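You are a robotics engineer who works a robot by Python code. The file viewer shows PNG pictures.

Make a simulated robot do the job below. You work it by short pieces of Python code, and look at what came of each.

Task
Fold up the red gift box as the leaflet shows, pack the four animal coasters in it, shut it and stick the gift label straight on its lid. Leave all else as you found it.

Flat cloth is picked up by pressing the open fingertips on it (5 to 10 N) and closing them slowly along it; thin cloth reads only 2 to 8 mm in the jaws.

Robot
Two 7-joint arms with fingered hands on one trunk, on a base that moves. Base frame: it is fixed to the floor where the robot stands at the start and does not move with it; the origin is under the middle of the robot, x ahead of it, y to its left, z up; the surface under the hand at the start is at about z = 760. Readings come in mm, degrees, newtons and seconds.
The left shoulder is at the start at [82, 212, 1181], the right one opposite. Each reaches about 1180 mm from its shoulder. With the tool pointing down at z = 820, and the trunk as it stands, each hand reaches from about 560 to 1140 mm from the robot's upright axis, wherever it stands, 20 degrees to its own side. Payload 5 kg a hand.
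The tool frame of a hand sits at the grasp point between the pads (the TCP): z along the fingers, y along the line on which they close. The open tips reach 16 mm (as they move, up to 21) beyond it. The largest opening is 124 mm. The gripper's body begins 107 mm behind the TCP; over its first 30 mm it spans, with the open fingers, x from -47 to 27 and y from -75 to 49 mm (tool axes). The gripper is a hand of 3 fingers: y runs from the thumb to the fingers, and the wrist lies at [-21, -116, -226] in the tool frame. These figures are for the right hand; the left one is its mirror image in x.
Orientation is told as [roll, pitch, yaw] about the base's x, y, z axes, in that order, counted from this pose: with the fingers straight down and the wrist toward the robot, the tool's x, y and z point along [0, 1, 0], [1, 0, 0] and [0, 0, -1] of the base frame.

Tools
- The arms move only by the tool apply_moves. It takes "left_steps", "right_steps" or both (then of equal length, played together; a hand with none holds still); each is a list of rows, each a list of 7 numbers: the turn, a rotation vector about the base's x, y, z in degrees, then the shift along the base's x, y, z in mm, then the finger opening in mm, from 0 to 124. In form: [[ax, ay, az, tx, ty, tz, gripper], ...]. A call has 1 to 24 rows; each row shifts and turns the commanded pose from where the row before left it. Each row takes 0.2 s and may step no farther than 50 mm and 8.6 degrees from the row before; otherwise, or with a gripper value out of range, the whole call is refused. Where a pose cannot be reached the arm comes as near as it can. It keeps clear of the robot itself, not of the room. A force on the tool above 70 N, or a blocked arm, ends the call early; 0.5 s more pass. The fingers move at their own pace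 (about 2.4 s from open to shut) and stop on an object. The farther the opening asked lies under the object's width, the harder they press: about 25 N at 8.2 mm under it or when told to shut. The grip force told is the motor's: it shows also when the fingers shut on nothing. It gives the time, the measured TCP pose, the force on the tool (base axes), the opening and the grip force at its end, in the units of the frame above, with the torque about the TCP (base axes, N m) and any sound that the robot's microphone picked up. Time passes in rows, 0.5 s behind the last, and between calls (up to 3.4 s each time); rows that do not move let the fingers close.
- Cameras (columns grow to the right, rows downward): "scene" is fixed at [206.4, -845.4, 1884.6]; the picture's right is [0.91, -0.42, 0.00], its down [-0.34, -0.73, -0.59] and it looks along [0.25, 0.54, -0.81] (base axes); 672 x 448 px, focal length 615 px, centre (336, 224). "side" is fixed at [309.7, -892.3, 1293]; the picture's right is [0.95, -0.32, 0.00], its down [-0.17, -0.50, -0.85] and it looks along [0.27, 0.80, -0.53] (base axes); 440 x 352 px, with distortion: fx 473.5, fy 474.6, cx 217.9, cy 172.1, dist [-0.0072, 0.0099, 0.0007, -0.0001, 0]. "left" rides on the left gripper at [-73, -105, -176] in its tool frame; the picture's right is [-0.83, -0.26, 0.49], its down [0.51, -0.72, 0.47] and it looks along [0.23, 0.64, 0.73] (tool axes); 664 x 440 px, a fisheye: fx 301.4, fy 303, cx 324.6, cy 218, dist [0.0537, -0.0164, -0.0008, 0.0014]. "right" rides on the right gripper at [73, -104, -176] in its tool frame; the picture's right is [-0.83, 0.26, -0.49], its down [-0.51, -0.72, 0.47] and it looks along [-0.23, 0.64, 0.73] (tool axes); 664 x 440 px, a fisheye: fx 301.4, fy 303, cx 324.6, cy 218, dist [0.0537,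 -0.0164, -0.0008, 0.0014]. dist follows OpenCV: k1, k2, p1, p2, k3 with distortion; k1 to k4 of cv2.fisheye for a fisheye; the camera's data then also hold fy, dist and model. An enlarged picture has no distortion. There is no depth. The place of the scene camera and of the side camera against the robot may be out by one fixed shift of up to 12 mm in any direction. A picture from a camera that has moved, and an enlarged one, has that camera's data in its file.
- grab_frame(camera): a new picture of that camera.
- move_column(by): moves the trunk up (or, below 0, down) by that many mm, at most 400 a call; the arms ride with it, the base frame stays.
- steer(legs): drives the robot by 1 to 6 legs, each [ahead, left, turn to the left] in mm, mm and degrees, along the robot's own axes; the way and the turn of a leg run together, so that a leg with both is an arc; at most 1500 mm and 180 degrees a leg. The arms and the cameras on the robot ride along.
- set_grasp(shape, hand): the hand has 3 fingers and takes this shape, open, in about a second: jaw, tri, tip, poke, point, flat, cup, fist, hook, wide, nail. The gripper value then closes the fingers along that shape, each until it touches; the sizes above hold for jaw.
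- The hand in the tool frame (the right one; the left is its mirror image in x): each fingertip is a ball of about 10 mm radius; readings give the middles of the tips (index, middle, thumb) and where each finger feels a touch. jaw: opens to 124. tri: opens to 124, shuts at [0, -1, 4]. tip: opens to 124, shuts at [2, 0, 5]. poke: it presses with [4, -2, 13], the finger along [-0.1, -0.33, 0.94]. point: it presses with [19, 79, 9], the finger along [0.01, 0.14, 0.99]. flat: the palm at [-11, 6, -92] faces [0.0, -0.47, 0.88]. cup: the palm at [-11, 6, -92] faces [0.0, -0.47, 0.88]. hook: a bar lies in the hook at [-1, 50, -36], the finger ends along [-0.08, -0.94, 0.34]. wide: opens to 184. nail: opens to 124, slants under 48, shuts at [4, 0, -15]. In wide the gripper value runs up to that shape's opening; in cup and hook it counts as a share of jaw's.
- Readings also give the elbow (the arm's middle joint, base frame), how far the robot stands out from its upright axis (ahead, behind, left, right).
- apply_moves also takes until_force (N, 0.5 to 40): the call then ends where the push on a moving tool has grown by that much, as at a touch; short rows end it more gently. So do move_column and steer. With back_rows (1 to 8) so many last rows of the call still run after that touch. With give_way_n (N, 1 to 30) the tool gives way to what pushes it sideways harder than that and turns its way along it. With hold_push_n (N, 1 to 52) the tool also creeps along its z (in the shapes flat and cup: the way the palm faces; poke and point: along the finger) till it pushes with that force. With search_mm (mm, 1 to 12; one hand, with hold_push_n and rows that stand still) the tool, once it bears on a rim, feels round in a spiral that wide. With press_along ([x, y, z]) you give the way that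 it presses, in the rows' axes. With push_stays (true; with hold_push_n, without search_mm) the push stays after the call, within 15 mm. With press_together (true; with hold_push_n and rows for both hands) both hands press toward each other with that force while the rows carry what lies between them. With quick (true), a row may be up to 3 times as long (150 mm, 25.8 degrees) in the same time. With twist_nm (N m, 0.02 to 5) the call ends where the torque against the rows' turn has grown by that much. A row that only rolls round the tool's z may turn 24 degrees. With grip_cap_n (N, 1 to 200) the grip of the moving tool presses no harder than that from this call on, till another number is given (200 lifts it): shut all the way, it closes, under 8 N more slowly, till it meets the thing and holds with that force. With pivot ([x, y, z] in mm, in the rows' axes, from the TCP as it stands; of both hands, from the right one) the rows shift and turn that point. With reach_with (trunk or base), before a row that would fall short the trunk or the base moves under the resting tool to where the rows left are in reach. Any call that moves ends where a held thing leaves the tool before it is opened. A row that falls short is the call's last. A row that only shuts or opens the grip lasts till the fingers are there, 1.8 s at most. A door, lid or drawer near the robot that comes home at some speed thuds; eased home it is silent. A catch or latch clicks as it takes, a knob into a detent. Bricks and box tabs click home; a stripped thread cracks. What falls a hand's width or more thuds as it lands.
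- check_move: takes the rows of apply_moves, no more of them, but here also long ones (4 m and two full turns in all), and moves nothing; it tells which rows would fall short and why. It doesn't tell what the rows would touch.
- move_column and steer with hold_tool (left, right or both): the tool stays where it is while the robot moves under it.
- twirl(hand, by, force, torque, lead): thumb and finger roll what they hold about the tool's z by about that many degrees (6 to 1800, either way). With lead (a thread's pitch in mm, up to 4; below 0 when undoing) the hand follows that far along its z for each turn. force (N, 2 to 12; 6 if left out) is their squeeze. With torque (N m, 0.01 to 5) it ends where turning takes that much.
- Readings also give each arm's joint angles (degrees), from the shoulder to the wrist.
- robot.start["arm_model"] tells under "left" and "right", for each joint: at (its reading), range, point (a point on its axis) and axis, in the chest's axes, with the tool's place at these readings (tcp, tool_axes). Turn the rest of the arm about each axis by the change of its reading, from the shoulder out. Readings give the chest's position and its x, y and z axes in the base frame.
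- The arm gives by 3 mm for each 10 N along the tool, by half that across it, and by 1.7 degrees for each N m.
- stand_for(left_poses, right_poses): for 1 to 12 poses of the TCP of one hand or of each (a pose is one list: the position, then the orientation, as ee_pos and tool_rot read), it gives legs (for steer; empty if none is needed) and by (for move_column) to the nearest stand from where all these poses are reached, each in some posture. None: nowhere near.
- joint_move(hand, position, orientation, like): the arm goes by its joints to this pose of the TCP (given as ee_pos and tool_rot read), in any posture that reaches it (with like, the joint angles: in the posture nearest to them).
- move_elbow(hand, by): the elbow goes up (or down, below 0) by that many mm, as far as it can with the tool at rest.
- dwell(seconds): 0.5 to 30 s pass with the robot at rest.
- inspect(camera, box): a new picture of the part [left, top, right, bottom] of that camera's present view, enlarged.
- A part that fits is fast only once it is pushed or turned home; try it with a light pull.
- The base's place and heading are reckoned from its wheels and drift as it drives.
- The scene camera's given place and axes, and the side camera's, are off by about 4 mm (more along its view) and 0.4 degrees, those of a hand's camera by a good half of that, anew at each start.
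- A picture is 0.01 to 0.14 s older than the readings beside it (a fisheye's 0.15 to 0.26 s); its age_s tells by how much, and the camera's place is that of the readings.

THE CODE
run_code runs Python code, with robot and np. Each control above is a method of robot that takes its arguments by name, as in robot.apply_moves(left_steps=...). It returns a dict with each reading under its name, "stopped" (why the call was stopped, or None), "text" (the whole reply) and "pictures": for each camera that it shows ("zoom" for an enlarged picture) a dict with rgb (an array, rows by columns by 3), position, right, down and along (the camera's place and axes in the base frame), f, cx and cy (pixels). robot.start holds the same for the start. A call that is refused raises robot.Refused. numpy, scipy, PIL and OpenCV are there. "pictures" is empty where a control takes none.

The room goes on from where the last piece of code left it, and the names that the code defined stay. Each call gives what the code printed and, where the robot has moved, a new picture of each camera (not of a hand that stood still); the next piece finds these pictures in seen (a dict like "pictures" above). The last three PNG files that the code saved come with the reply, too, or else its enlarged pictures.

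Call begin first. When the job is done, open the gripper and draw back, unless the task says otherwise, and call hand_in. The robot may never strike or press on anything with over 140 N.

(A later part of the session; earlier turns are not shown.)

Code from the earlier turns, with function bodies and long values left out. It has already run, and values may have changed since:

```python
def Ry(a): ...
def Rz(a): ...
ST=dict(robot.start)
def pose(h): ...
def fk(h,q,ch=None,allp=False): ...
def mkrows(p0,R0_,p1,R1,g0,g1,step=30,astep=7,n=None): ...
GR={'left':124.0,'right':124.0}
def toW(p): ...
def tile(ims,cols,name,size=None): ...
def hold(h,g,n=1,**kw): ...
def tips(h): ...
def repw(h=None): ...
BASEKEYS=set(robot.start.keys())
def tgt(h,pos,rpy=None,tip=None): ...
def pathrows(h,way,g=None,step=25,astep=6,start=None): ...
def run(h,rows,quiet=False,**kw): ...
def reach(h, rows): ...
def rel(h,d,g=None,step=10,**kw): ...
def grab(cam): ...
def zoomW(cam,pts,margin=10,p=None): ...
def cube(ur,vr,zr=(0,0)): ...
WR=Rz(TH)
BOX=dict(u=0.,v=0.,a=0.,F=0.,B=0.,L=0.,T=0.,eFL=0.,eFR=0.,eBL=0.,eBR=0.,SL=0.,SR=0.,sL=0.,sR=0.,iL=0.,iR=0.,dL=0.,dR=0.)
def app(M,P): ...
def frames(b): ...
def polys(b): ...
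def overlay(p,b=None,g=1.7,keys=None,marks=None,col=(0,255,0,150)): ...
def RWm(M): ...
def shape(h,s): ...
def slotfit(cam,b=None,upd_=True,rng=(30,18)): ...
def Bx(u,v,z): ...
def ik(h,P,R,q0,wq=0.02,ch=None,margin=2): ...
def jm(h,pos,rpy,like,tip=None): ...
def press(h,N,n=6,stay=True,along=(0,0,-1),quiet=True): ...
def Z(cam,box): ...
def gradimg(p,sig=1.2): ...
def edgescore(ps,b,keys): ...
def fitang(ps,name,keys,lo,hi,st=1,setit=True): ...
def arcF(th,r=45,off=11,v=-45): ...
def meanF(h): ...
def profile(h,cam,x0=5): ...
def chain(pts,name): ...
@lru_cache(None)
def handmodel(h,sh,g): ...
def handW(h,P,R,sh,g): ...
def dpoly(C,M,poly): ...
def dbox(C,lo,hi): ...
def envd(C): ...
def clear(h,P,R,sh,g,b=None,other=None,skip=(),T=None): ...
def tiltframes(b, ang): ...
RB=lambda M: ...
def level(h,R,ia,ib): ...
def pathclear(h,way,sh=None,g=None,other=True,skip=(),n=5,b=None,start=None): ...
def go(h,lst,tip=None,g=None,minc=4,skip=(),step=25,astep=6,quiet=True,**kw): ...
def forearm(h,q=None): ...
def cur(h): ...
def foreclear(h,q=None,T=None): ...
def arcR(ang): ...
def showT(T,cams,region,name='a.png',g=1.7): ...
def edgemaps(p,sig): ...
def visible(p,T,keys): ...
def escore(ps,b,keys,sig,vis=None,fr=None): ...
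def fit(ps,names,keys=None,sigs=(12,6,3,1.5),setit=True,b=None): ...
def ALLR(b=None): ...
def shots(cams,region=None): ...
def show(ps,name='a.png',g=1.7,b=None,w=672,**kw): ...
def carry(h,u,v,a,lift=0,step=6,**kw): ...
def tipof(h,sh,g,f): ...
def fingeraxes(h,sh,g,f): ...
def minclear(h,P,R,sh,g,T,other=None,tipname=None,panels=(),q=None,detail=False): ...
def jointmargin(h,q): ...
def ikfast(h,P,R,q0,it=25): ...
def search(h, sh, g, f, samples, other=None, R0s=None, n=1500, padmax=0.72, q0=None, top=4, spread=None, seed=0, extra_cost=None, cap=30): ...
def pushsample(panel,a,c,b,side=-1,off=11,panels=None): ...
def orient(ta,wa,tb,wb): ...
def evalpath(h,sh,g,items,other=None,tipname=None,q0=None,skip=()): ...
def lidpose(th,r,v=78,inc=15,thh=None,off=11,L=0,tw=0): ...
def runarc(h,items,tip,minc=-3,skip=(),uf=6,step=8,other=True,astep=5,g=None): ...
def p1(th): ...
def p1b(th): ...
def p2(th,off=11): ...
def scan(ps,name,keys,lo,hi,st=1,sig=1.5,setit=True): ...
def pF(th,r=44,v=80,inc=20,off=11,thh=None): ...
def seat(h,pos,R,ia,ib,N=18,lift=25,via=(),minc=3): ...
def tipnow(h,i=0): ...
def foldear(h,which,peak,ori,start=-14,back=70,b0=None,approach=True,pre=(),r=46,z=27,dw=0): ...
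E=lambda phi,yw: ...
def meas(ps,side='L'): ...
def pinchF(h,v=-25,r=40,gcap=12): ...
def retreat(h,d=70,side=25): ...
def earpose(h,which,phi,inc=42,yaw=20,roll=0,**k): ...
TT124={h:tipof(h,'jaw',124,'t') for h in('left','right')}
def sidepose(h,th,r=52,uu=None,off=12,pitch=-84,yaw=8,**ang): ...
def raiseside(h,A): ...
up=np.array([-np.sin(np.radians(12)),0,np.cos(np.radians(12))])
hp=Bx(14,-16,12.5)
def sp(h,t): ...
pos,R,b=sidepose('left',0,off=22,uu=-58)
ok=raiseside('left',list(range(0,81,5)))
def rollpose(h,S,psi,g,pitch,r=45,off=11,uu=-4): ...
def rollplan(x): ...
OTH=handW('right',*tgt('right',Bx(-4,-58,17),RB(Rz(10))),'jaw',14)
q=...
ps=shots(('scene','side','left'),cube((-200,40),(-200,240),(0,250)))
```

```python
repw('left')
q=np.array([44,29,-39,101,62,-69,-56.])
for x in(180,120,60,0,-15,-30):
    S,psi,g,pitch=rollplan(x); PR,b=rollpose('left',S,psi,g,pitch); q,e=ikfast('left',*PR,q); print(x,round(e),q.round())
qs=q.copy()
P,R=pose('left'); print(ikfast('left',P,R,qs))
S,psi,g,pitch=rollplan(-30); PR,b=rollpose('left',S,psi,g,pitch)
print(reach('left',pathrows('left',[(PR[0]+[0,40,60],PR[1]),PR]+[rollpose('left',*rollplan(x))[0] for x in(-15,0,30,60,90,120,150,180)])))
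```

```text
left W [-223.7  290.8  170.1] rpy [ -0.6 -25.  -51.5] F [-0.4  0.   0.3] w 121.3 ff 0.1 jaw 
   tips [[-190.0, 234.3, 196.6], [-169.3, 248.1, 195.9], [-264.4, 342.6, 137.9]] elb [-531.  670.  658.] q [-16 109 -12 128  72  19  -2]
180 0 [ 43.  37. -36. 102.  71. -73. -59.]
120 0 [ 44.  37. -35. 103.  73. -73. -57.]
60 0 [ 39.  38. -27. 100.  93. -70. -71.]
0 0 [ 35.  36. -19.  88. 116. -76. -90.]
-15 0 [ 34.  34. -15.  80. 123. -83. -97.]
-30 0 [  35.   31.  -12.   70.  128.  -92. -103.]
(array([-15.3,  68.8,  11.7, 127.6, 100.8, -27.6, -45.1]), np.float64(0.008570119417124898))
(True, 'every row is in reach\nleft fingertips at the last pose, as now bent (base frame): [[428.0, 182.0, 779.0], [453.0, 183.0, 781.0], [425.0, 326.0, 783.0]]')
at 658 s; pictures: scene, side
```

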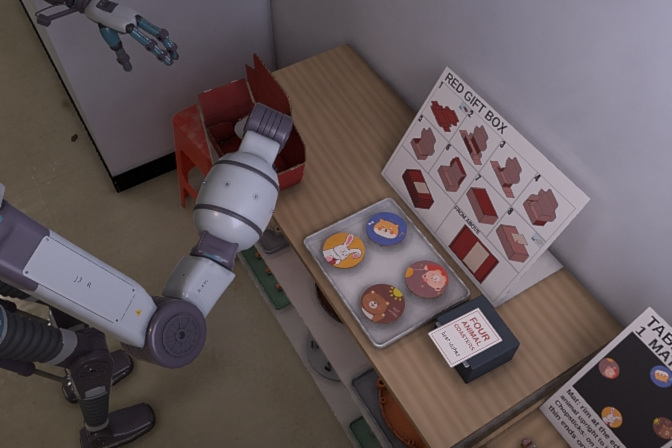

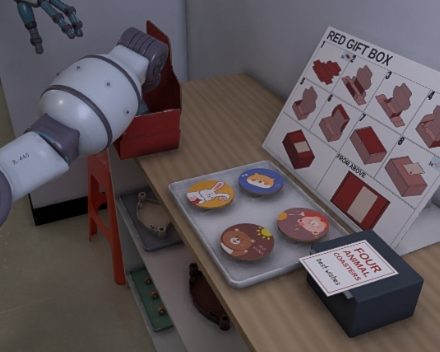

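```python
def repost(h,pos,R,like,tip=None,minc=25):
    P,RR=tgt(h,pos,R,tip); q1,e=ikfast(h,P,RR,like); q0=np.array(ST[h+'_joint angles']); o=cur('left' if h=='right' else 'right'); w=[]
    for t in np.linspace(0,1,12):
        q=q0+(q1-q0)*t; p,r=fk(h,q); w.append(minclear(h,p,r,ST[h+'_shape'],GR[h],frames(BOX),o,q=q))
    print('posture',q1.round(),'e',round(e,1),min(w))
    if min(w)[0]<minc or e>3: raise RuntimeError('too near')
    jm(h,pos,R,q1,tip); repw(h)
repost('left',[-130,330,210],RB(Rz(-75)@Ry(-30)),[35,36,-19,95,105,-70,-75])
rel('right',[-3,0,12],step=4,quiet=True); rel('right',[-20,0,105],step=15,quiet=True); hold('right',14,3)
go('right',[(Bx(-25,-50,135),RB(Rz(45))),(Bx(-15,-58,125),RB(Rz(10)))]); repw('right')
ps=shots(('scene','side','left','right'),cube((-200,40),(-200,240),(0,250)))
fit(ps,['u','v','a'],sigs=(4,2)); fit(ps,['u','v','a','B','F','SL','SR'],sigs=(2,1.5)); show(ps[2:])
```

```text
posture [ 24.  54.  -0. 102. 116. -72. -68.] e 0.0 (87.65498324479604, 'itip', 'iL')
  * {'right_still pressing with': 18, 'right_touch': [[13.2, 62.4, 15.5], None, [3.8, -67.6, 14.0]]}
left W [-129.3  329.3  210.2] rpy [  0.3 -29.9 -77.1] F [ 0.6  0.5 -0.4] w 121.3 ff 0.1 jaw 
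   tips [[-123.7, 266.2, 242.1], [-99.1, 269.8, 241.9], [-142.9, 390.8, 172.5]] elb [-589.  596.  271.] q [ 24  52   1 102 115 -74 -68]
right W [-114.8  -36.5  124.1] rpy [-0.   0.1  8.4] F [-0.5  0.2  0.6] w 15.6 ff 0.0 jaw 
   tips [[-99.2, -25.9, 118.9], [-95.0, -50.0, 119.7], [-133.5, -38.8, 121.1]] elb [-522. -305.  114.] q [ 34  14 -30 122   6 -93  25]
fit {'u': -99.5, 'v': 15.8, 'a': -2.3} score 3636
fit {'u': -99.9, 'v': 15.5, 'a': -2.4, 'B': 91.3, 'F': 85.4, 'SL': 66.3, 'SR': 67.3} score 3289
at 671 s; pictures: scene, right, left, side, a.png
```

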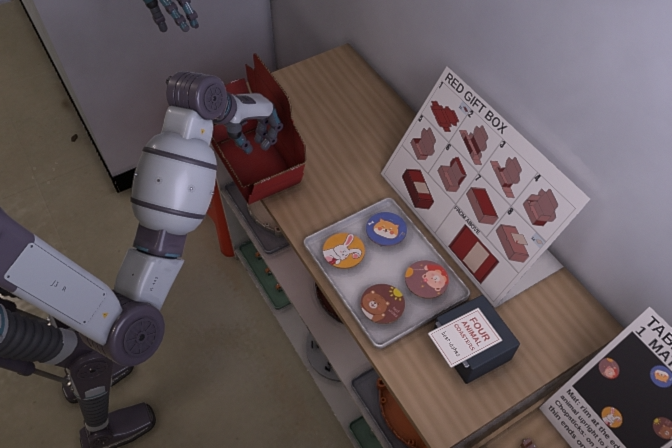

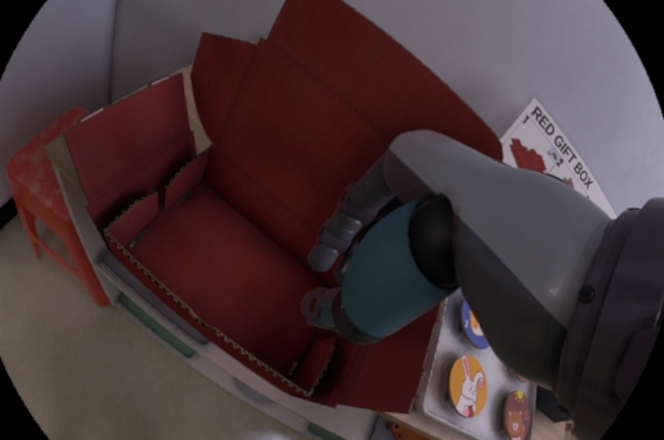

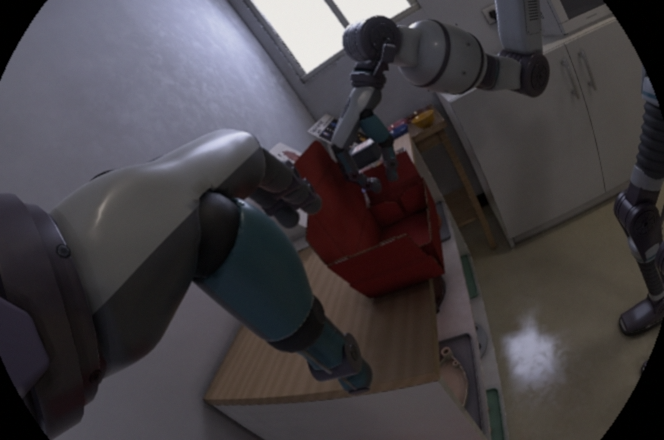

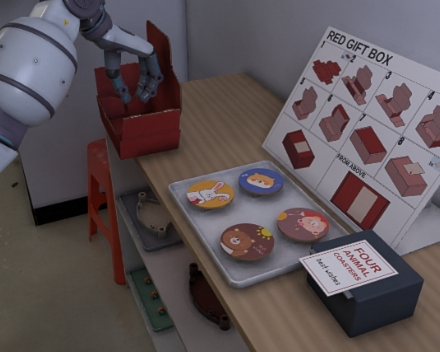

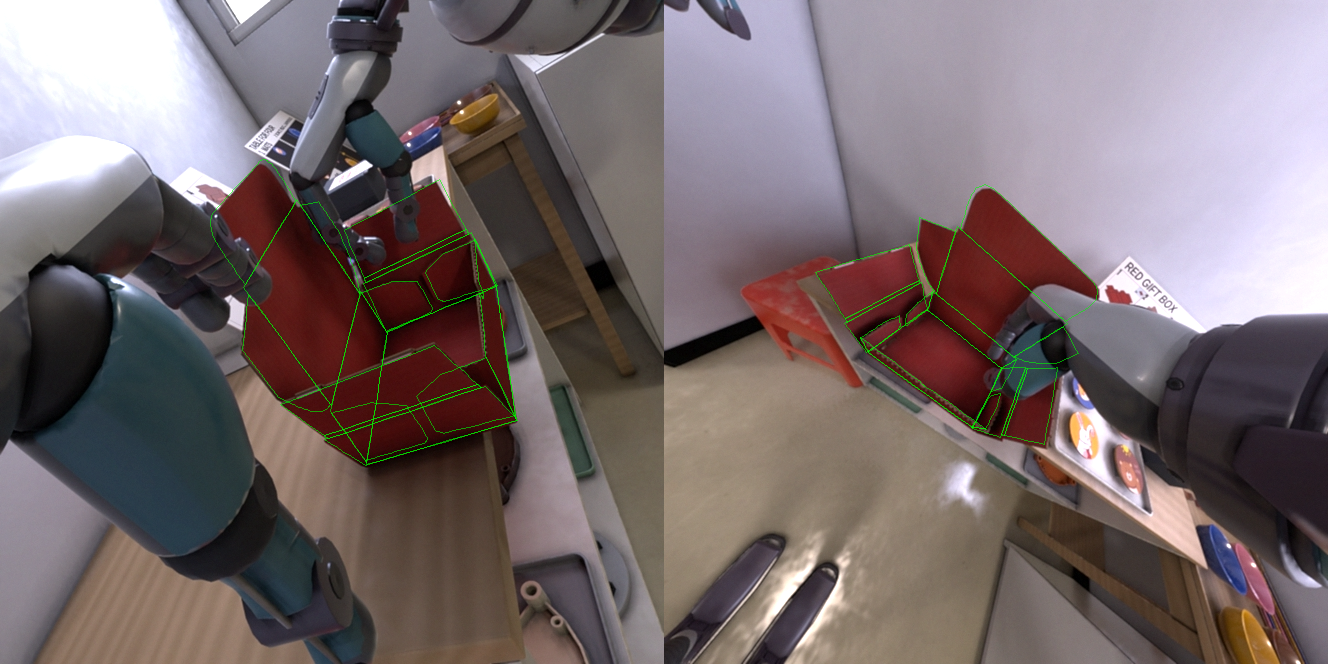

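```python
def seatN(h,uu,vv,yaw,N=18):
    R=RB(Rz(yaw)); go(h,[(Bx(uu-3,vv,85),R),(Bx(uu,vv,26),R)],step=10,minc=2,until_force=4,skip=[(a,k) for a in('ttip','itip','mtip') for k in('base','table')])
    rel(h,[0,0,-14],step=2,until_force=3,quiet=True); press(h,N); repw(h)
seatN('right',-9,-56,10)
hold('left',66,2)
def rollplan(x):
    S=float(np.interp(x,[-30,0],[63,91])); psi=float(np.interp(x,[-30,-27,0,180],[0,0,24,180]))
    g=float(np.interp(psi,[60,90,120,150,180],[66,60,46,32,11])); pitch=float(np.interp(x,[-30,0,60,110,180],[-60,-46,-22,-3,0])); return S,psi,g,pitch
PR,b=rollpose('left',*rollplan(-30),off=19)
go('left',[(toW(PR[0])+[-10,50,50],PR[1]),(toW(PR[0]),PR[1])],step=15,minc=2,until_force=4); repw('left')
def rollrun(h,X,uf=4,minc=-1,**k):
    n='L' if h=='left' else 'R'; o=cur('right' if h=='left' else 'left'); p,R=pose(h); rows=[]; g0=GR[h]; worst=[]
    for x in X:
        S,psi,g,pitch=rollplan(x); PR,b=rollpose(h,S,psi,g,pitch,**k); rows+=mkrows(p,R,*PR,g0,g,5,4); p,R=PR; g0=g
        worst+=clear(h,*PR,'jaw',g,b=b,other=o,skip=[('itip','i'+n),('mtip','i'+n),('middle','i'+n),('index','i'+n)])[:1]
    worst.sort()
    if worst[0][0]<minc: raise RuntimeError(str(worst[:3]))
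    ok,t=reach(h,rows)
    if not ok: raise RuntimeError(t)
    r=run(h,rows,quiet=True,**({'until_force':uf} if uf else {})); e={k:v for k,v in r.items() if k not in BASEKEYS and k not in('pictures','text','stopped') and 'allow' not in k and 'still' not in k and 'touch' not in k}
    F=meanF(h); print('x',X[-1],'F',F,'other',np.array(ST[('right' if h=='left' else 'left')+'_force'])@WR,'w',ST[h+'_gripper_width'],worst[0],(r['stopped'] or '')[:40],e); 
    if not r['stopped']: BOX.update({k:b[k] for k in('S'+n,'s'+n,'i'+n)})
    return not r['stopped'] and np.linalg.norm(F)<6
for X in ([-27,-24,-20,-16],[-12,-8,-4,0],[8,16,24,32]):
    if not rollrun('left',X): break
ps=shots(('right','side','scene'),Bx(0,100,0)+cube((-80,80),(-70,70),(0,135))); show(ps[:2],g=2.0)
```

```text
right W [-110.2  -42.2   19.5] rpy [ 0.2 -0.2  7.3] F [-1.1 -0.6 19.2] w 12.8 ff 0.0 jaw 
   tips [[-95.9, -31.5, 14.4], [-90.7, -56.2, 15.1], [-126.8, -44.7, 15.8]] elb [-571. -310.  105.] q [ 28  15 -31 114   2 -80  26]
left W [-93.4 216.   60.2] rpy [  11.7  -59.5 -102.5] F [0.  0.3 0.8] w 66.6 ff 0.0 jaw 
   tips [[-107.1, 191.9, 93.7], [-83.4, 189.7, 96.0], [-87.6, 233.7, 19.9]] elb [-494.  430.  162.] q [  36   28   -8   66  125  -96 -103]
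x -16 F [-0.2  0.2 -0.2] other [ 0.3 -1.8 17.2] w 66.5 (17.6, 'ttip', 'table')  {}
x 0 F [0.4 2.2 0.8] other [-0.1 -1.1 18.3] w 67.1 (34.5, 'itip', 'sL')  {}
x 32 F [0.2 1.6 1.4] other [-0.7 -0.6 17.8] w 66.6 (30.2, 'ttip', 'SL')  {}
at 697 s; pictures: scene, right, left, side, a.png
```

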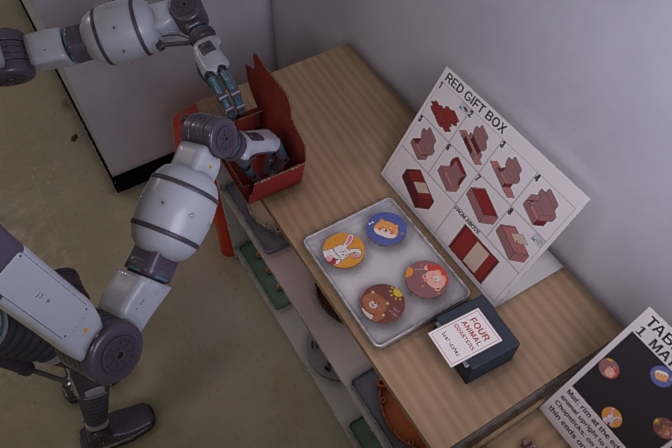

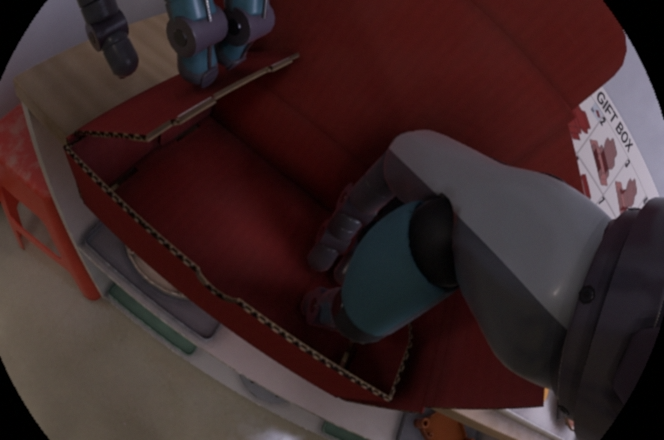

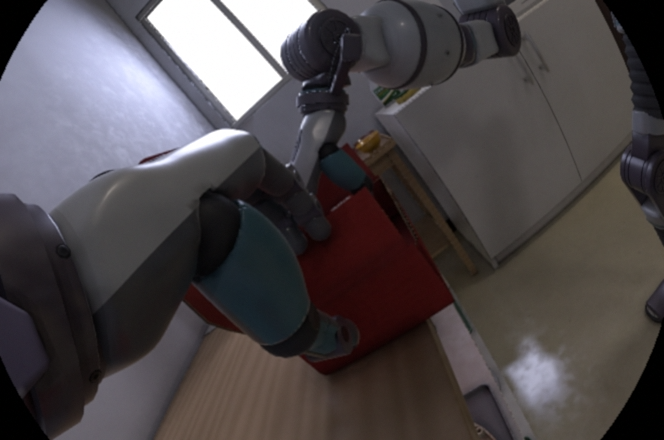

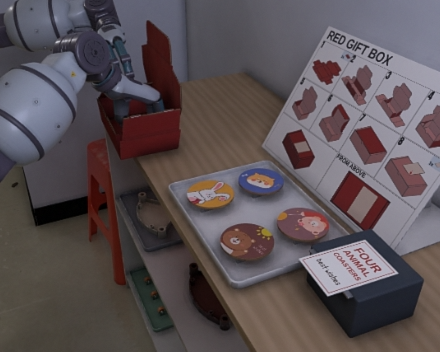

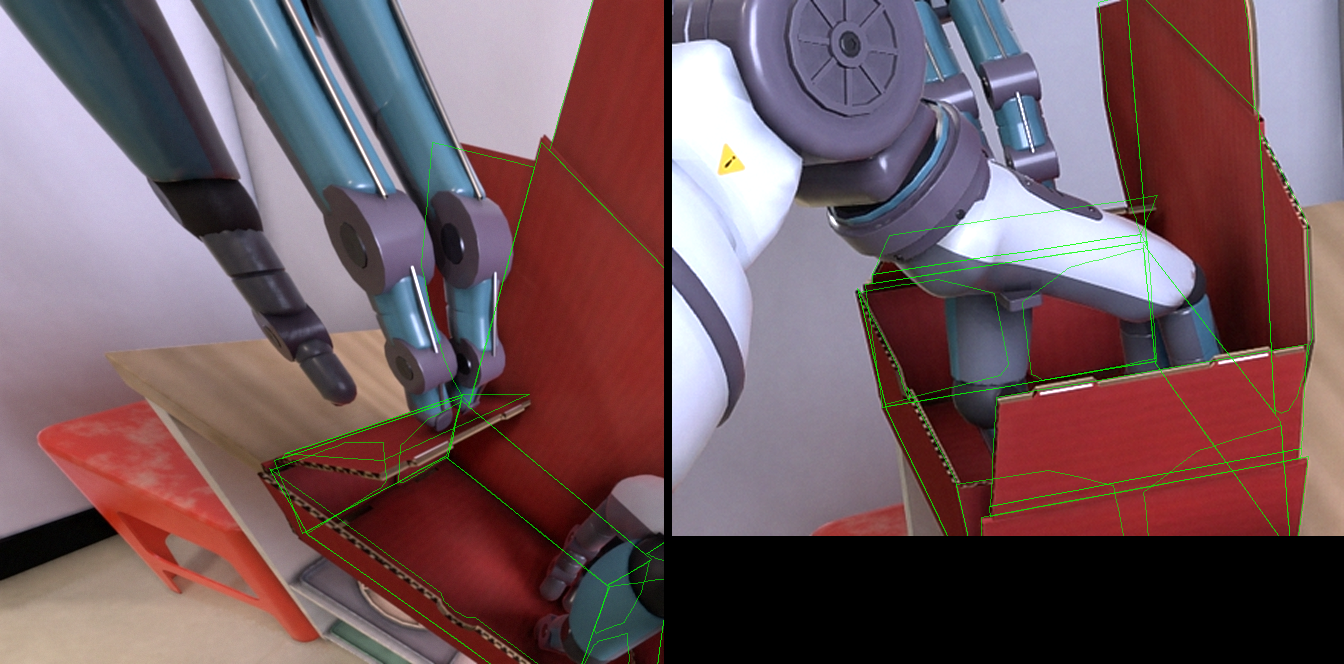

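```python
for X in ([40,48,56,64],[72,80,88,96],[104,112,120,128]):
    if not rollrun('left',X): break
repw('left')
ps=shots(('right','left'),Bx(0,80,0)+cube((-80,80),(-50,60),(0,90))); show(ps[:2],g=2.2)
```

```text
x 64 F [0.3 0.9 1. ] other [ 0.3 -1.  18.4] w 62.1 (20.2, 'ttip', 'SL')  {}
x 96 F [ 0.  -0.4  1.4] other [ 1.4 -0.1 17.8] w 52.5 (8.9, 'ttip', 'SL')  {}
x 128 F [0.8 1.4 1.9] other [ 1.2 -1.8 16.7] w 36.8 (3.5, 'ttip', 'SL') stopped in row 4 (left hand): the force  {'stopped in row 4 (left hand)': "the force on the tool changed by as much as was asked; the commanded pose now lies on the row's line, as far along as the tool got"}
left W [-104.2  105.8   57.5] rpy [  6.3  -3.  -92.6] F [0.3 1.2 1.8] w 36.8 ff 1.2 jaw 
   tips [[-112.8, 77.3, 53.4], [-89.9, 76.6, 54.9], [-102.6, 134.2, 51.7]] elb [-463.  478.  206.] q [ 42  36 -33 103  73 -75 -58]
at 703 s; pictures: scene, left, side, a.png
```

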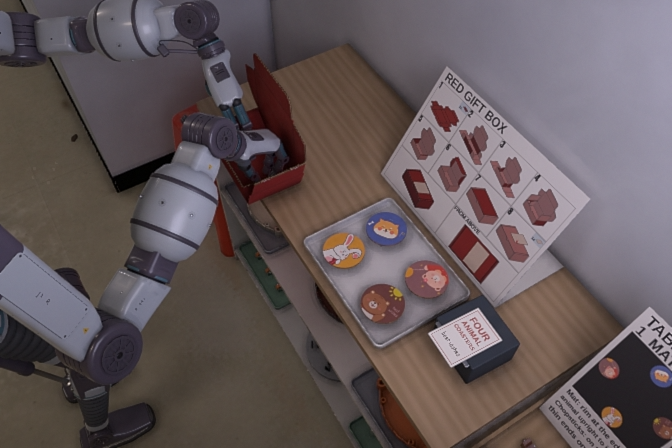

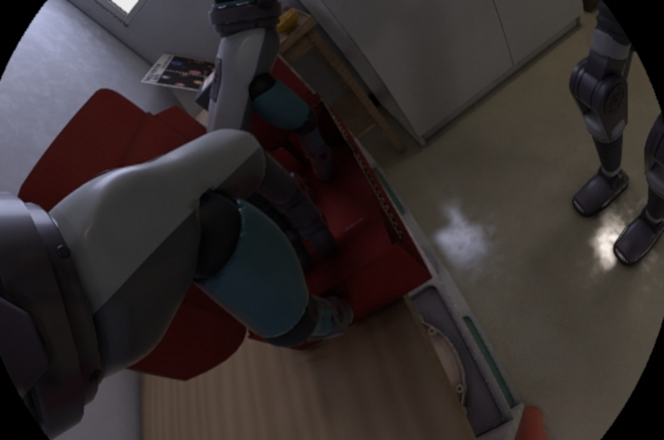

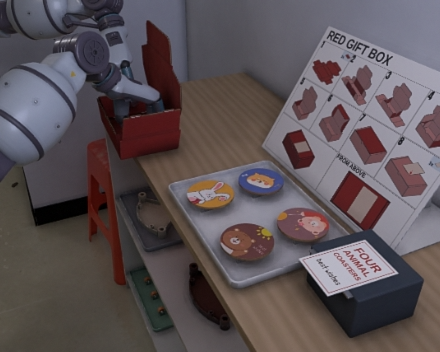

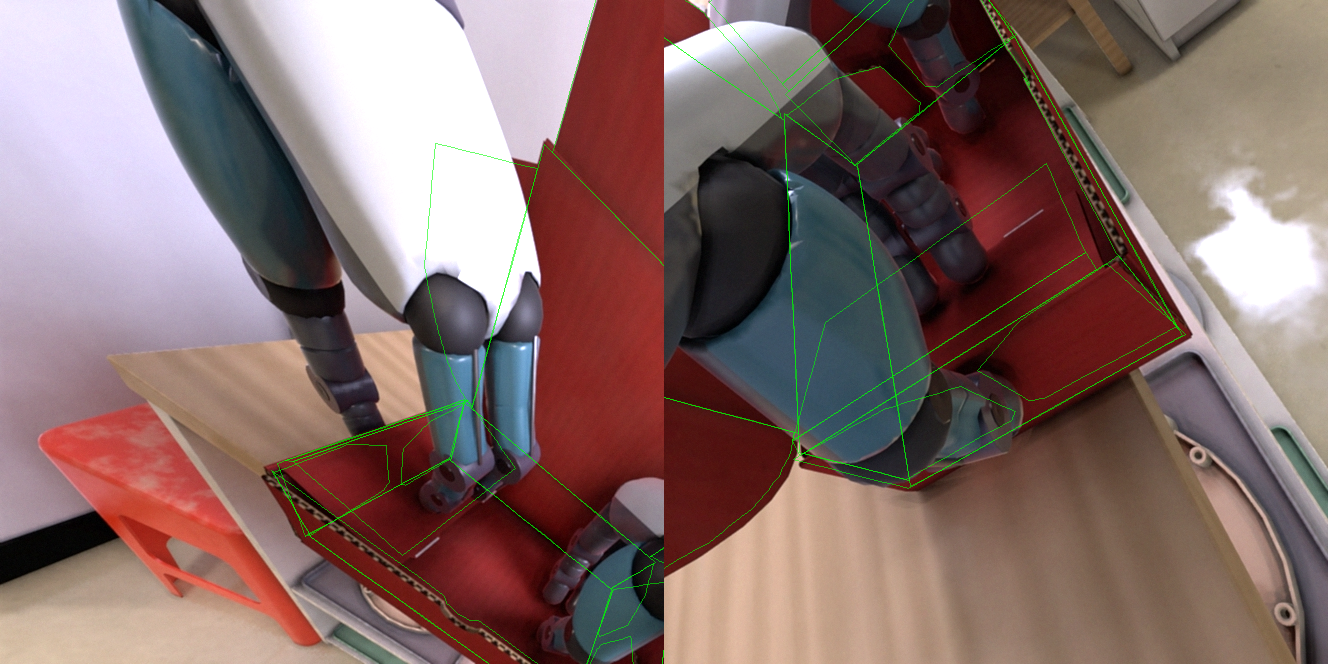

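```python
def snd(r): return {k:v for k,v in r.items() if k not in BASEKEYS and k not in('pictures','text','stopped') and 'allow' not in k and 'still' not in k and 'mean' not in k and 'right_touch' not in k and 'stopped' not in k}
def rollstep(h,psi,vth,uf=6,r=45):
    s=1 if h=='left' else -1; n='L' if s>0 else 'R'; b={**BOX,'S'+n:91,'s'+n:psi/2,'i'+n:psi/2}
    pos=app(frames(b)['i'+n],[-4,s*(177.5+r),-10.5]); g=max(0,abs(vth-pos[1])-20.5)
    PR,b=rollpose(h,91,psi,g,-2,off=10.5,r=r); rows=mkrows(*pose(h),*PR,g,g,3,4)
    if g<GR[h]:  # move first, close behind
        for k,x in enumerate(rows): x[6]=GR[h] if k<len(rows)//2 else g
    rr=run(h,rows+[[0,0,0,0,0,0,g]],quiet=True,until_force=uf); F=meanF(h)
    print(psi,'g %.1f'%g,'w',ST[h+'_gripper_width'],'ff',ST[h+'_finger_force'],'F',F,tips(h)[:,1:].round(1).tolist(),(rr['stopped'] or '')[:30],snd(rr))
    if not rr['stopped']: BOX.update({k:b[k] for k in('S'+n,'s'+n,'i'+n)})
    return not rr['stopped'] and np.linalg.norm(F)<7
GR['left']=38.
for psi in (138,150,160,168):
    if not rollstep('left',psi,136.0): break
ps=shots(('right','left'),Bx(0,80,0)+cube((-80,80),(-50,60),(0,90))); show(ps[:2],g=2.4,b=False)
```

```text
138 g 36.3 w 36.3 ff 0.1 F [ 0.1 -0.9  2.5] [[78.9, 38.0], [78.2, 39.3], [135.8, 37.4]]  {'left_touch': [[-9.4, 21.8, 10.6], [9.9, 25.1, 16.4], None]}
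150 g 30.0 w 29.0 ff 1.1 F [-0.5  1.3  2. ] [[88.5, 30.4], [88.3, 33.9], [135.5, 32.4]]  {'left_touch': [[-8.4, 16.8, 8.5], None, [-0.4, -13.8, 2.6]]}
160 g 23.7 w 25.1 ff 3.4 F [1.4 0.7 2.1] [[92.4, 26.9], [91.8, 29.5], [133.2, 28.0]]  {'left_touch': [[-7.7, 14.0, 5.9], [14.8, 12.9, 7.1], [0.2, -11.5, 3.4]]}
168 g 18.1 w 21.7 ff 11.9 F [1.1 0.6 1.8] [[94.1, 25.1], [94.2, 27.3], [134.1, 25.7]] stopped in row 3 (left hand):  {'left_touch': [[-8.7, 12.8, 6.6], [15.9, 11.9, 5.7], [0.6, -11.5, 2.9]]}
at 711 s; pictures: scene, left, side, a.png
```

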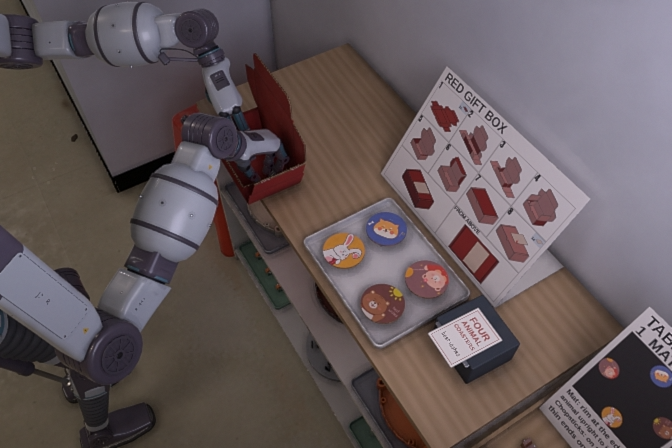

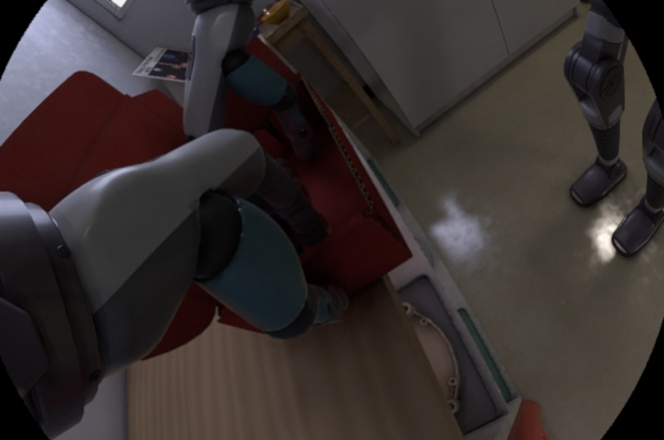

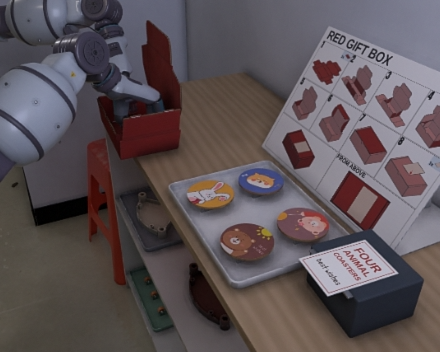

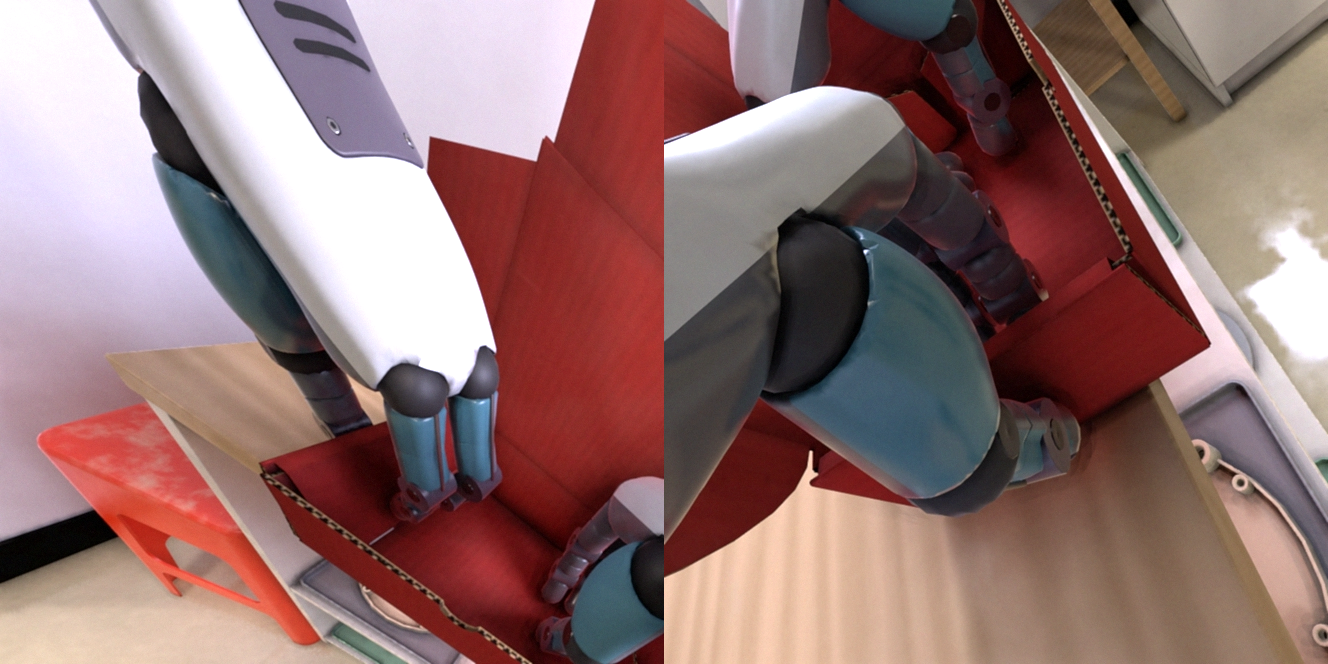

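```python
BOX.update(sL=80,iL=80); BOX['v']=16.0
p=grab('right'); pl=grab('left')
ims=[overlay(zoomW('right',Bx(-35,90,0)+cube((-30,25),(-20,20),(0,25)),3,p),False,3.2),overlay(zoomW('right',Bx(-62,100,55)+cube((-12,15),(-15,15),(-15,15)),3,p),False,2.6),
 overlay(zoomW('left',Bx(-62,100,55)+cube((-12,15),(-15,15),(-15,15)),3,pl),False,3.2),overlay(zoomW('left',Bx(62,100,55)+cube((-15,12),(-15,15),(-15,15)),3,pl),False,3.2)]
tile(ims,2,'a.png',(600,600))
```

```text
at 711 s; pictures: a.png
```

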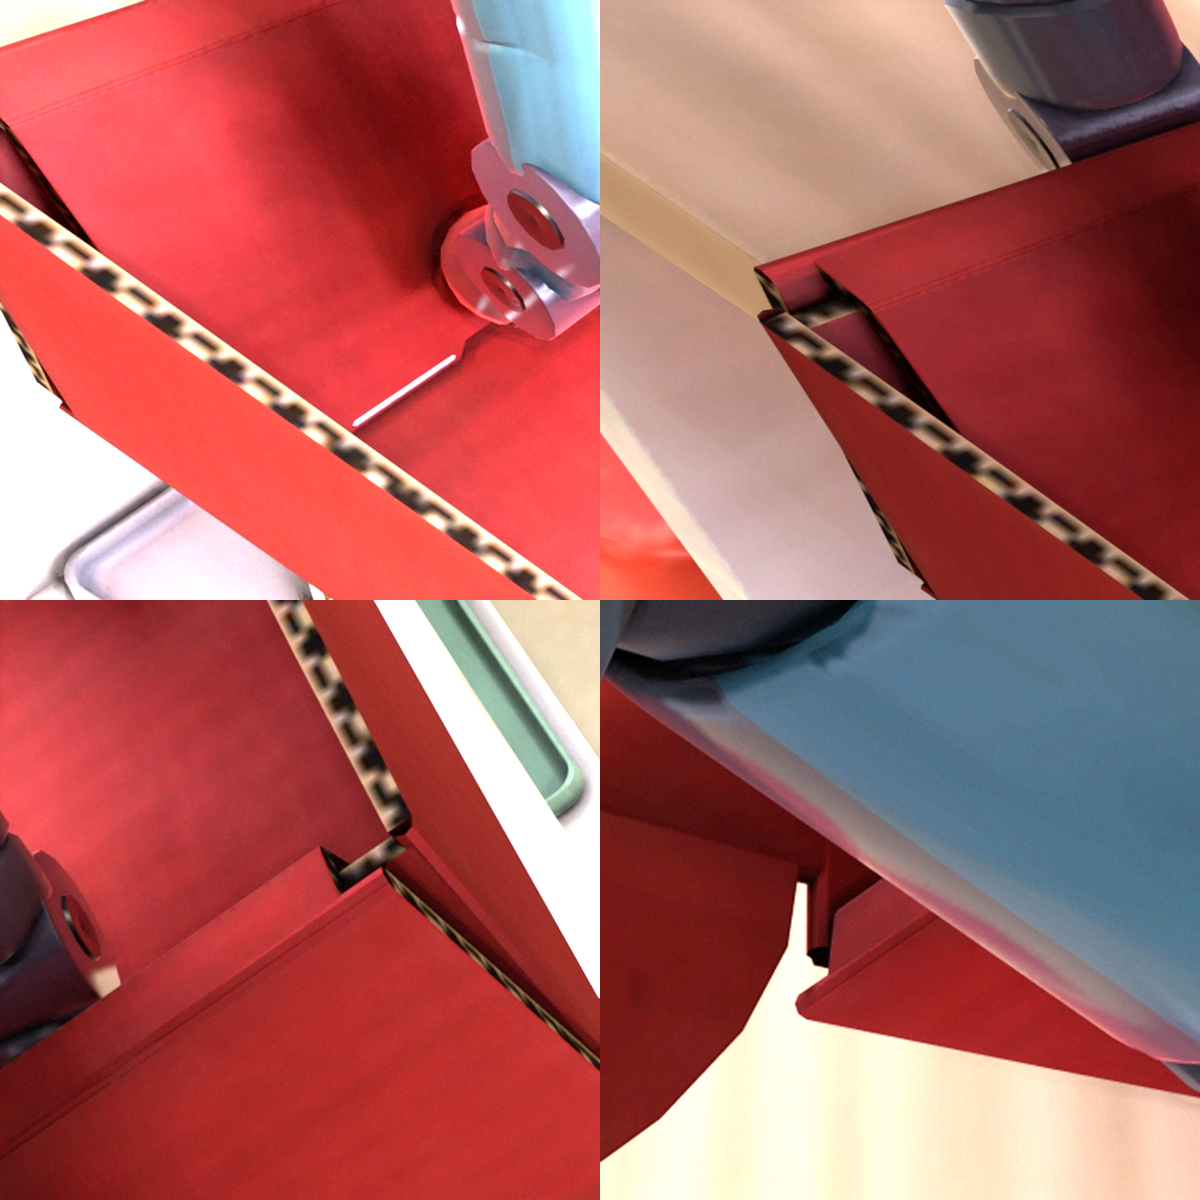

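```python
rel('right',[0,0,9],step=3,quiet=True)
hold('left',27,2); rel('left',[0,-1.5,-8],step=2,quiet=True,until_force=4); repw('left')
for cap in (15,22,30):
    r=hold('left',0,6,grip_cap_n=cap); print(cap,'w',ST['left_gripper_width'],'ff',ST['left_finger_force'],'F',np.array(ST['left_force'])@WR,tips('left')[:,1:].round(1).tolist(),snd(r))
    if ST['left_gripper_width']<11: break
p=grab('right')
tile([overlay(zoomW('right',Bx(-35,90,0)+cube((-30,25),(-20,20),(0,25)),3,p),False,3.2),overlay(zoomW('right',Bx(0,80,0)+cube((-80,80),(-50,60),(0,90)),3,p),False,2.2)],2,'a.png',(600,600))
```

```text
left W [-105.   113.3   19.9] rpy [  6.4  -2.  -92.5] F [ 0.5 -0.5  1.5] w 26.0 ff 0.0 jaw 
   tips [[-114.3, 91.5, 14.7], [-91.2, 91.8, 18.8], [-103.6, 136.1, 16.4]] elb [-475.  478.  202.] q [ 41  36 -34 101  72 -73 -61]
15 w 25.0 ff 15.2 F [-0.9  0.6  0.1] [[92.4, 15.1], [92.7, 18.3], [133.2, 15.8]] {'left_touch': [[-7.9, 13.8, 5.6], [14.6, 13.1, 5.4], [-0.8, -12.2, 2.6]]}
22 w 21.2 ff 21.9 F [ 0.6  2.5 -0.1] [[96.6, 15.4], [94.6, 18.8], [129.8, 17.3]] {'left_touch': [[-9.2, 9.6, 4.4], [14.7, 9.6, 4.7], [-0.6, -8.8, 1.9]]}
30 w 13.6 ff 25.1 F [-0.  -0.2  0.8] [[99.8, 16.2], [98.8, 19.1], [124.1, 18.4]] {'left_touch': [[-10.1, 6.0, 3.7], [14.2, 5.6, 2.0], [-0.4, -2.9, 2.6]], 'heard': 'click, click'}
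at 720 s; pictures: scene, left, side, a.png
```

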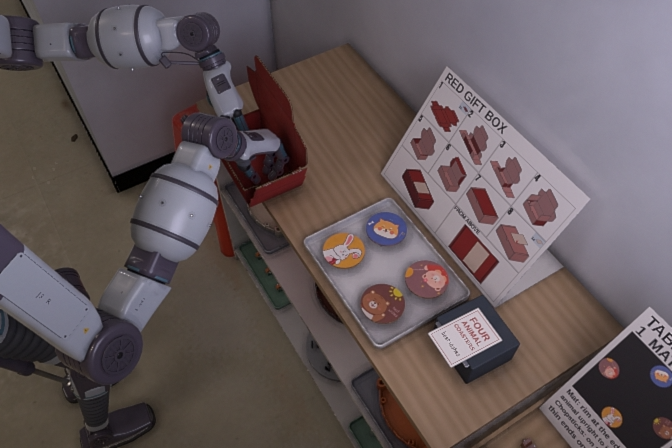

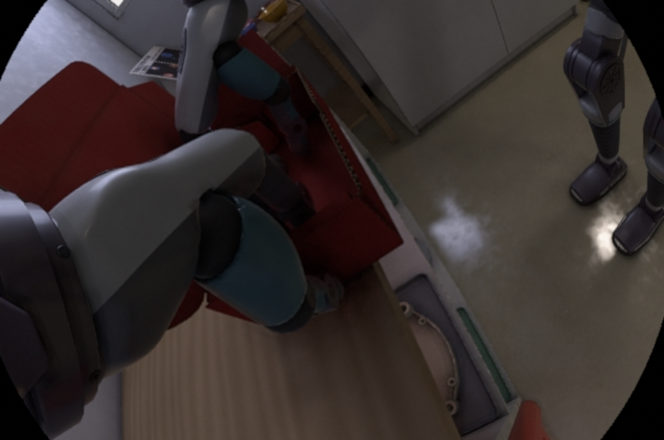

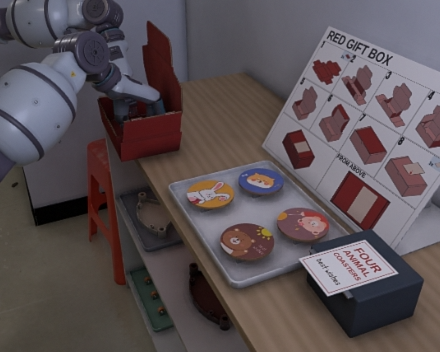

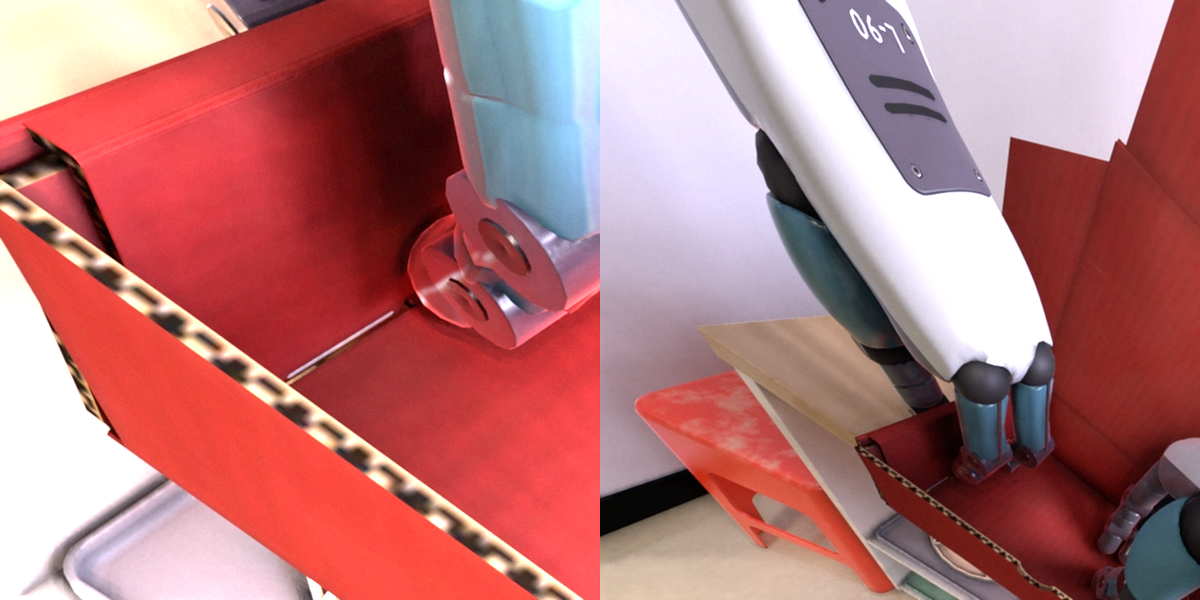

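```python
BOX.update(v=6.5,SL=90,sL=90,iL=90)
rel('right',[-5,0,110],step=15,quiet=True); go('right',[(Bx(-90,-250,210),RB(Rz(50)@Ry(-15)))],minc=2)
ps=shots(('scene','side','right'),cube((-200,40),(-200,160),(0,250))); fit(ps,['u','v','a'],sigs=(6,3,1.5))
carry('left',-80,45,0,until_force=5)
hold('left',32,4,grip_cap_n=200); rel('left',[-8,0,100],step=12,quiet=True); hold('left',14,2)
go('left',[(Bx(-25,70,135),RB(Rz(-50))),(Bx(-15,58,125),RB(Rz(-10)))]); repw('left')
ps=shots(('scene','side','left','right'),Bx(0,0,0)+cube((-90,90),(-190,160),(0,250)))
fit(ps,['u','v','a'],sigs=(6,3,1.5)); fit(ps,['u','v','a','B','F','SL','SR'],sigs=(2,1.5))
show([zoomW('right',Bx(0,100,0)+cube((-75,75),(-25,20),(0,70))),ps[2]],g=2.2)
```

```text
fit {'u': -100.9, 'v': 6.3, 'a': -1.7} score 2426
left W [-97.1 103.9 124.5] rpy [ 0.2 -0.2 -9.9] F [ 0.4 -0.2  0.9] w 13.0 ff 0.0 jaw 
   tips [[-82.9, 92.0, 118.9], [-77.4, 116.1, 120.1], [-114.5, 106.2, 121.0]] elb [-501.  408.  148.] q [ 35  26 -28 123  15 -89  30]
fit {'u': -79.8, 'v': 45.2, 'a': 0.1} score 3235
fit {'u': -79.7, 'v': 45.5, 'a': -0.0, 'B': 91.3, 'F': 85.0, 'SL': 85.6, 'SR': 65.6} score 3381
at 736 s; pictures: scene, right, left, side, a.png
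```

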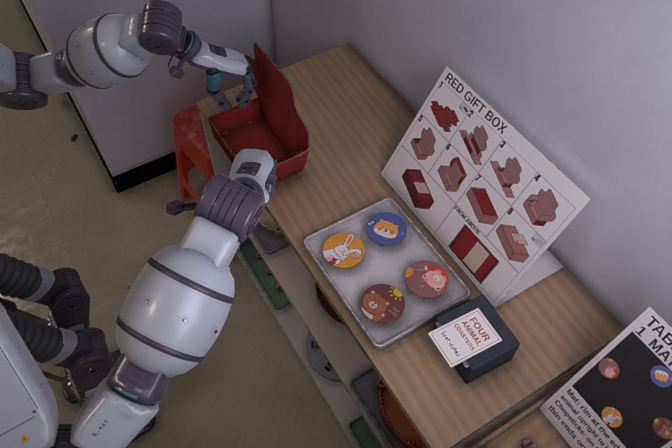

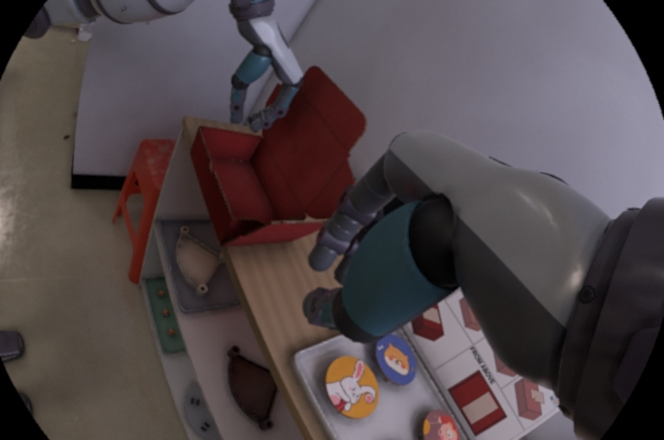

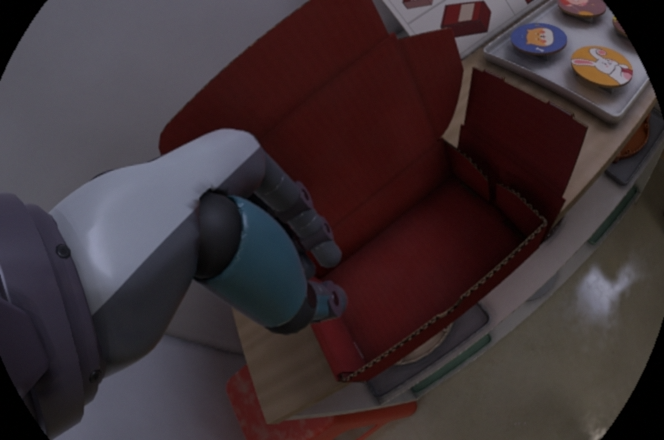

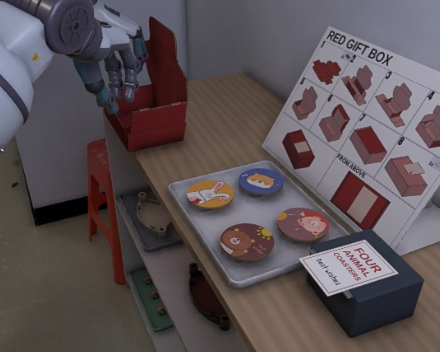

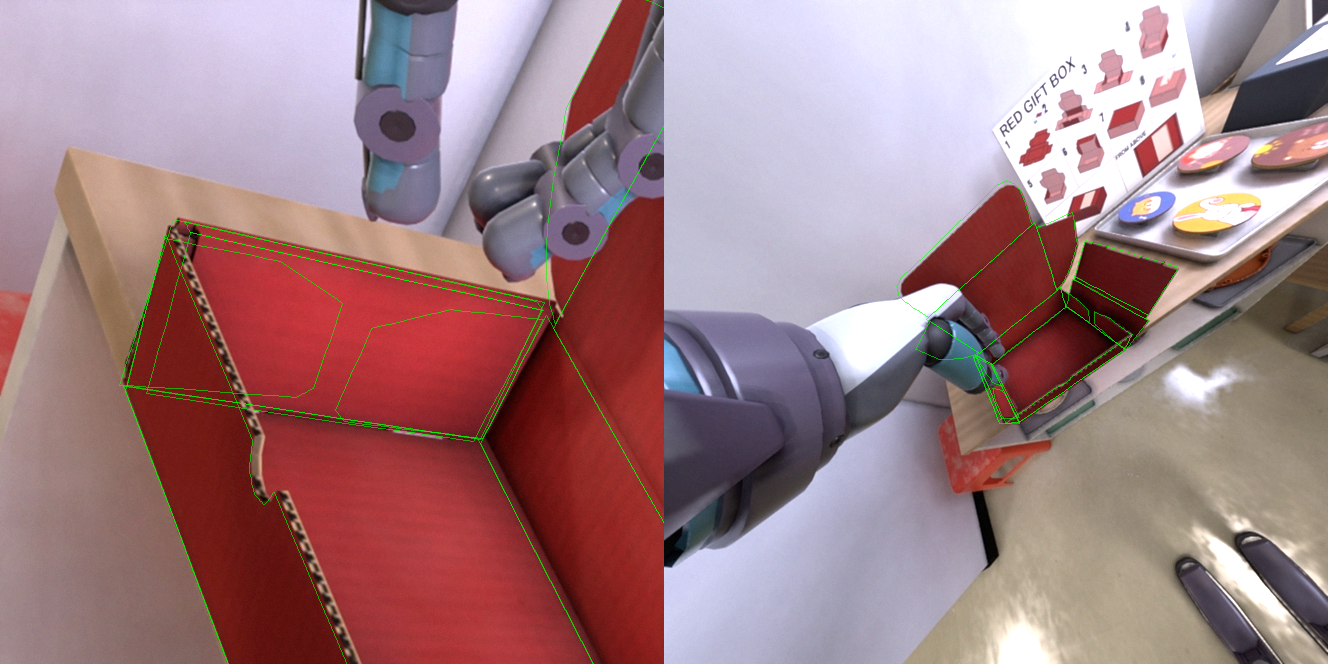

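```python
BOX.update(SL=88)
seatN('left',-9,54,-10)
hold('right',66,2)
PR,b=rollpose('right',*rollplan(-30),off=19)
go('right',[(toW(PR[0])+[-10,-45,70],PR[1])],step=20); repw('right'); print(foreclear('right'))
go('right',[(toW(PR[0]),PR[1])],step=12,minc=2,until_force=4); repw('right'); print(foreclear('right'))
for X in ([-27,-24,-20,-16],[-12,-8,-4,0],[8,16,24,32],[40,48,56,64],[72,80,88,96],[104,112]):
    if not rollrun('right',X): break
repw('right')
ps=shots(('left','side'),Bx(0,-80,0)+cube((-80,80),(-60,50),(0,90))); show(ps[:2],g=2.2)
```

```text
left W [-87.9  98.1  18.5] rpy [-0.5  0.2 -9.9] F [-2.8  0.1 19.8] w 15.1 ff 0.0 jaw 
   tips [[-73.7, 86.2, 12.9], [-69.2, 110.1, 12.2], [-105.2, 101.3, 15.4]] elb [-538.  400.  133.] q [ 30  25 -30 113  11 -76  29]
right W [ -95.3 -202.5  129.9] rpy [-12.4 -59.5 100.9] F [0.6 0.5 0.1] w 63.5 ff 0.2 jaw 
   tips [[-107.1, -176.7, 161.8], [-83.4, -177.4, 165.2], [-91.3, -220.1, 89.9]] elb [-514. -409.  158.] q [ 36  25  -4  76 122 -95 -93]
[(64, 'tray'), (84, 'table'), (143, 'disp')]
Traceback (most recent call last):
  File "code91", line 6, in <module>
    go('right',[(toW(PR[0]),PR[1])],step=12,minc=2,until_force=4); repw('right'); print(foreclear('right'))
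    ~~^^^^^^^^^^^^^^^^^^^^^^^^^^^^^^^^^^^^^^^^^^^^^^^^^^^^^^^^^^^
  File "code42", line 18, in go
    if c[0][0]<minc: raise RuntimeError('clearance '+str(c))
                     ^^^^^^^^^^^^^^^^^^^^^^^^^^^^^^^^^^^^^^^
RuntimeError: clearance [(-17.8, 'wrist', 'tray'), (6.3, 'flange', 'tray'), (8.5, 'thumb', 'tray'), (9.7, 'middle', 'iR'), (9.9, 'ttip', 'table')]
at 749 s; pictures: scene, right, left, side
```

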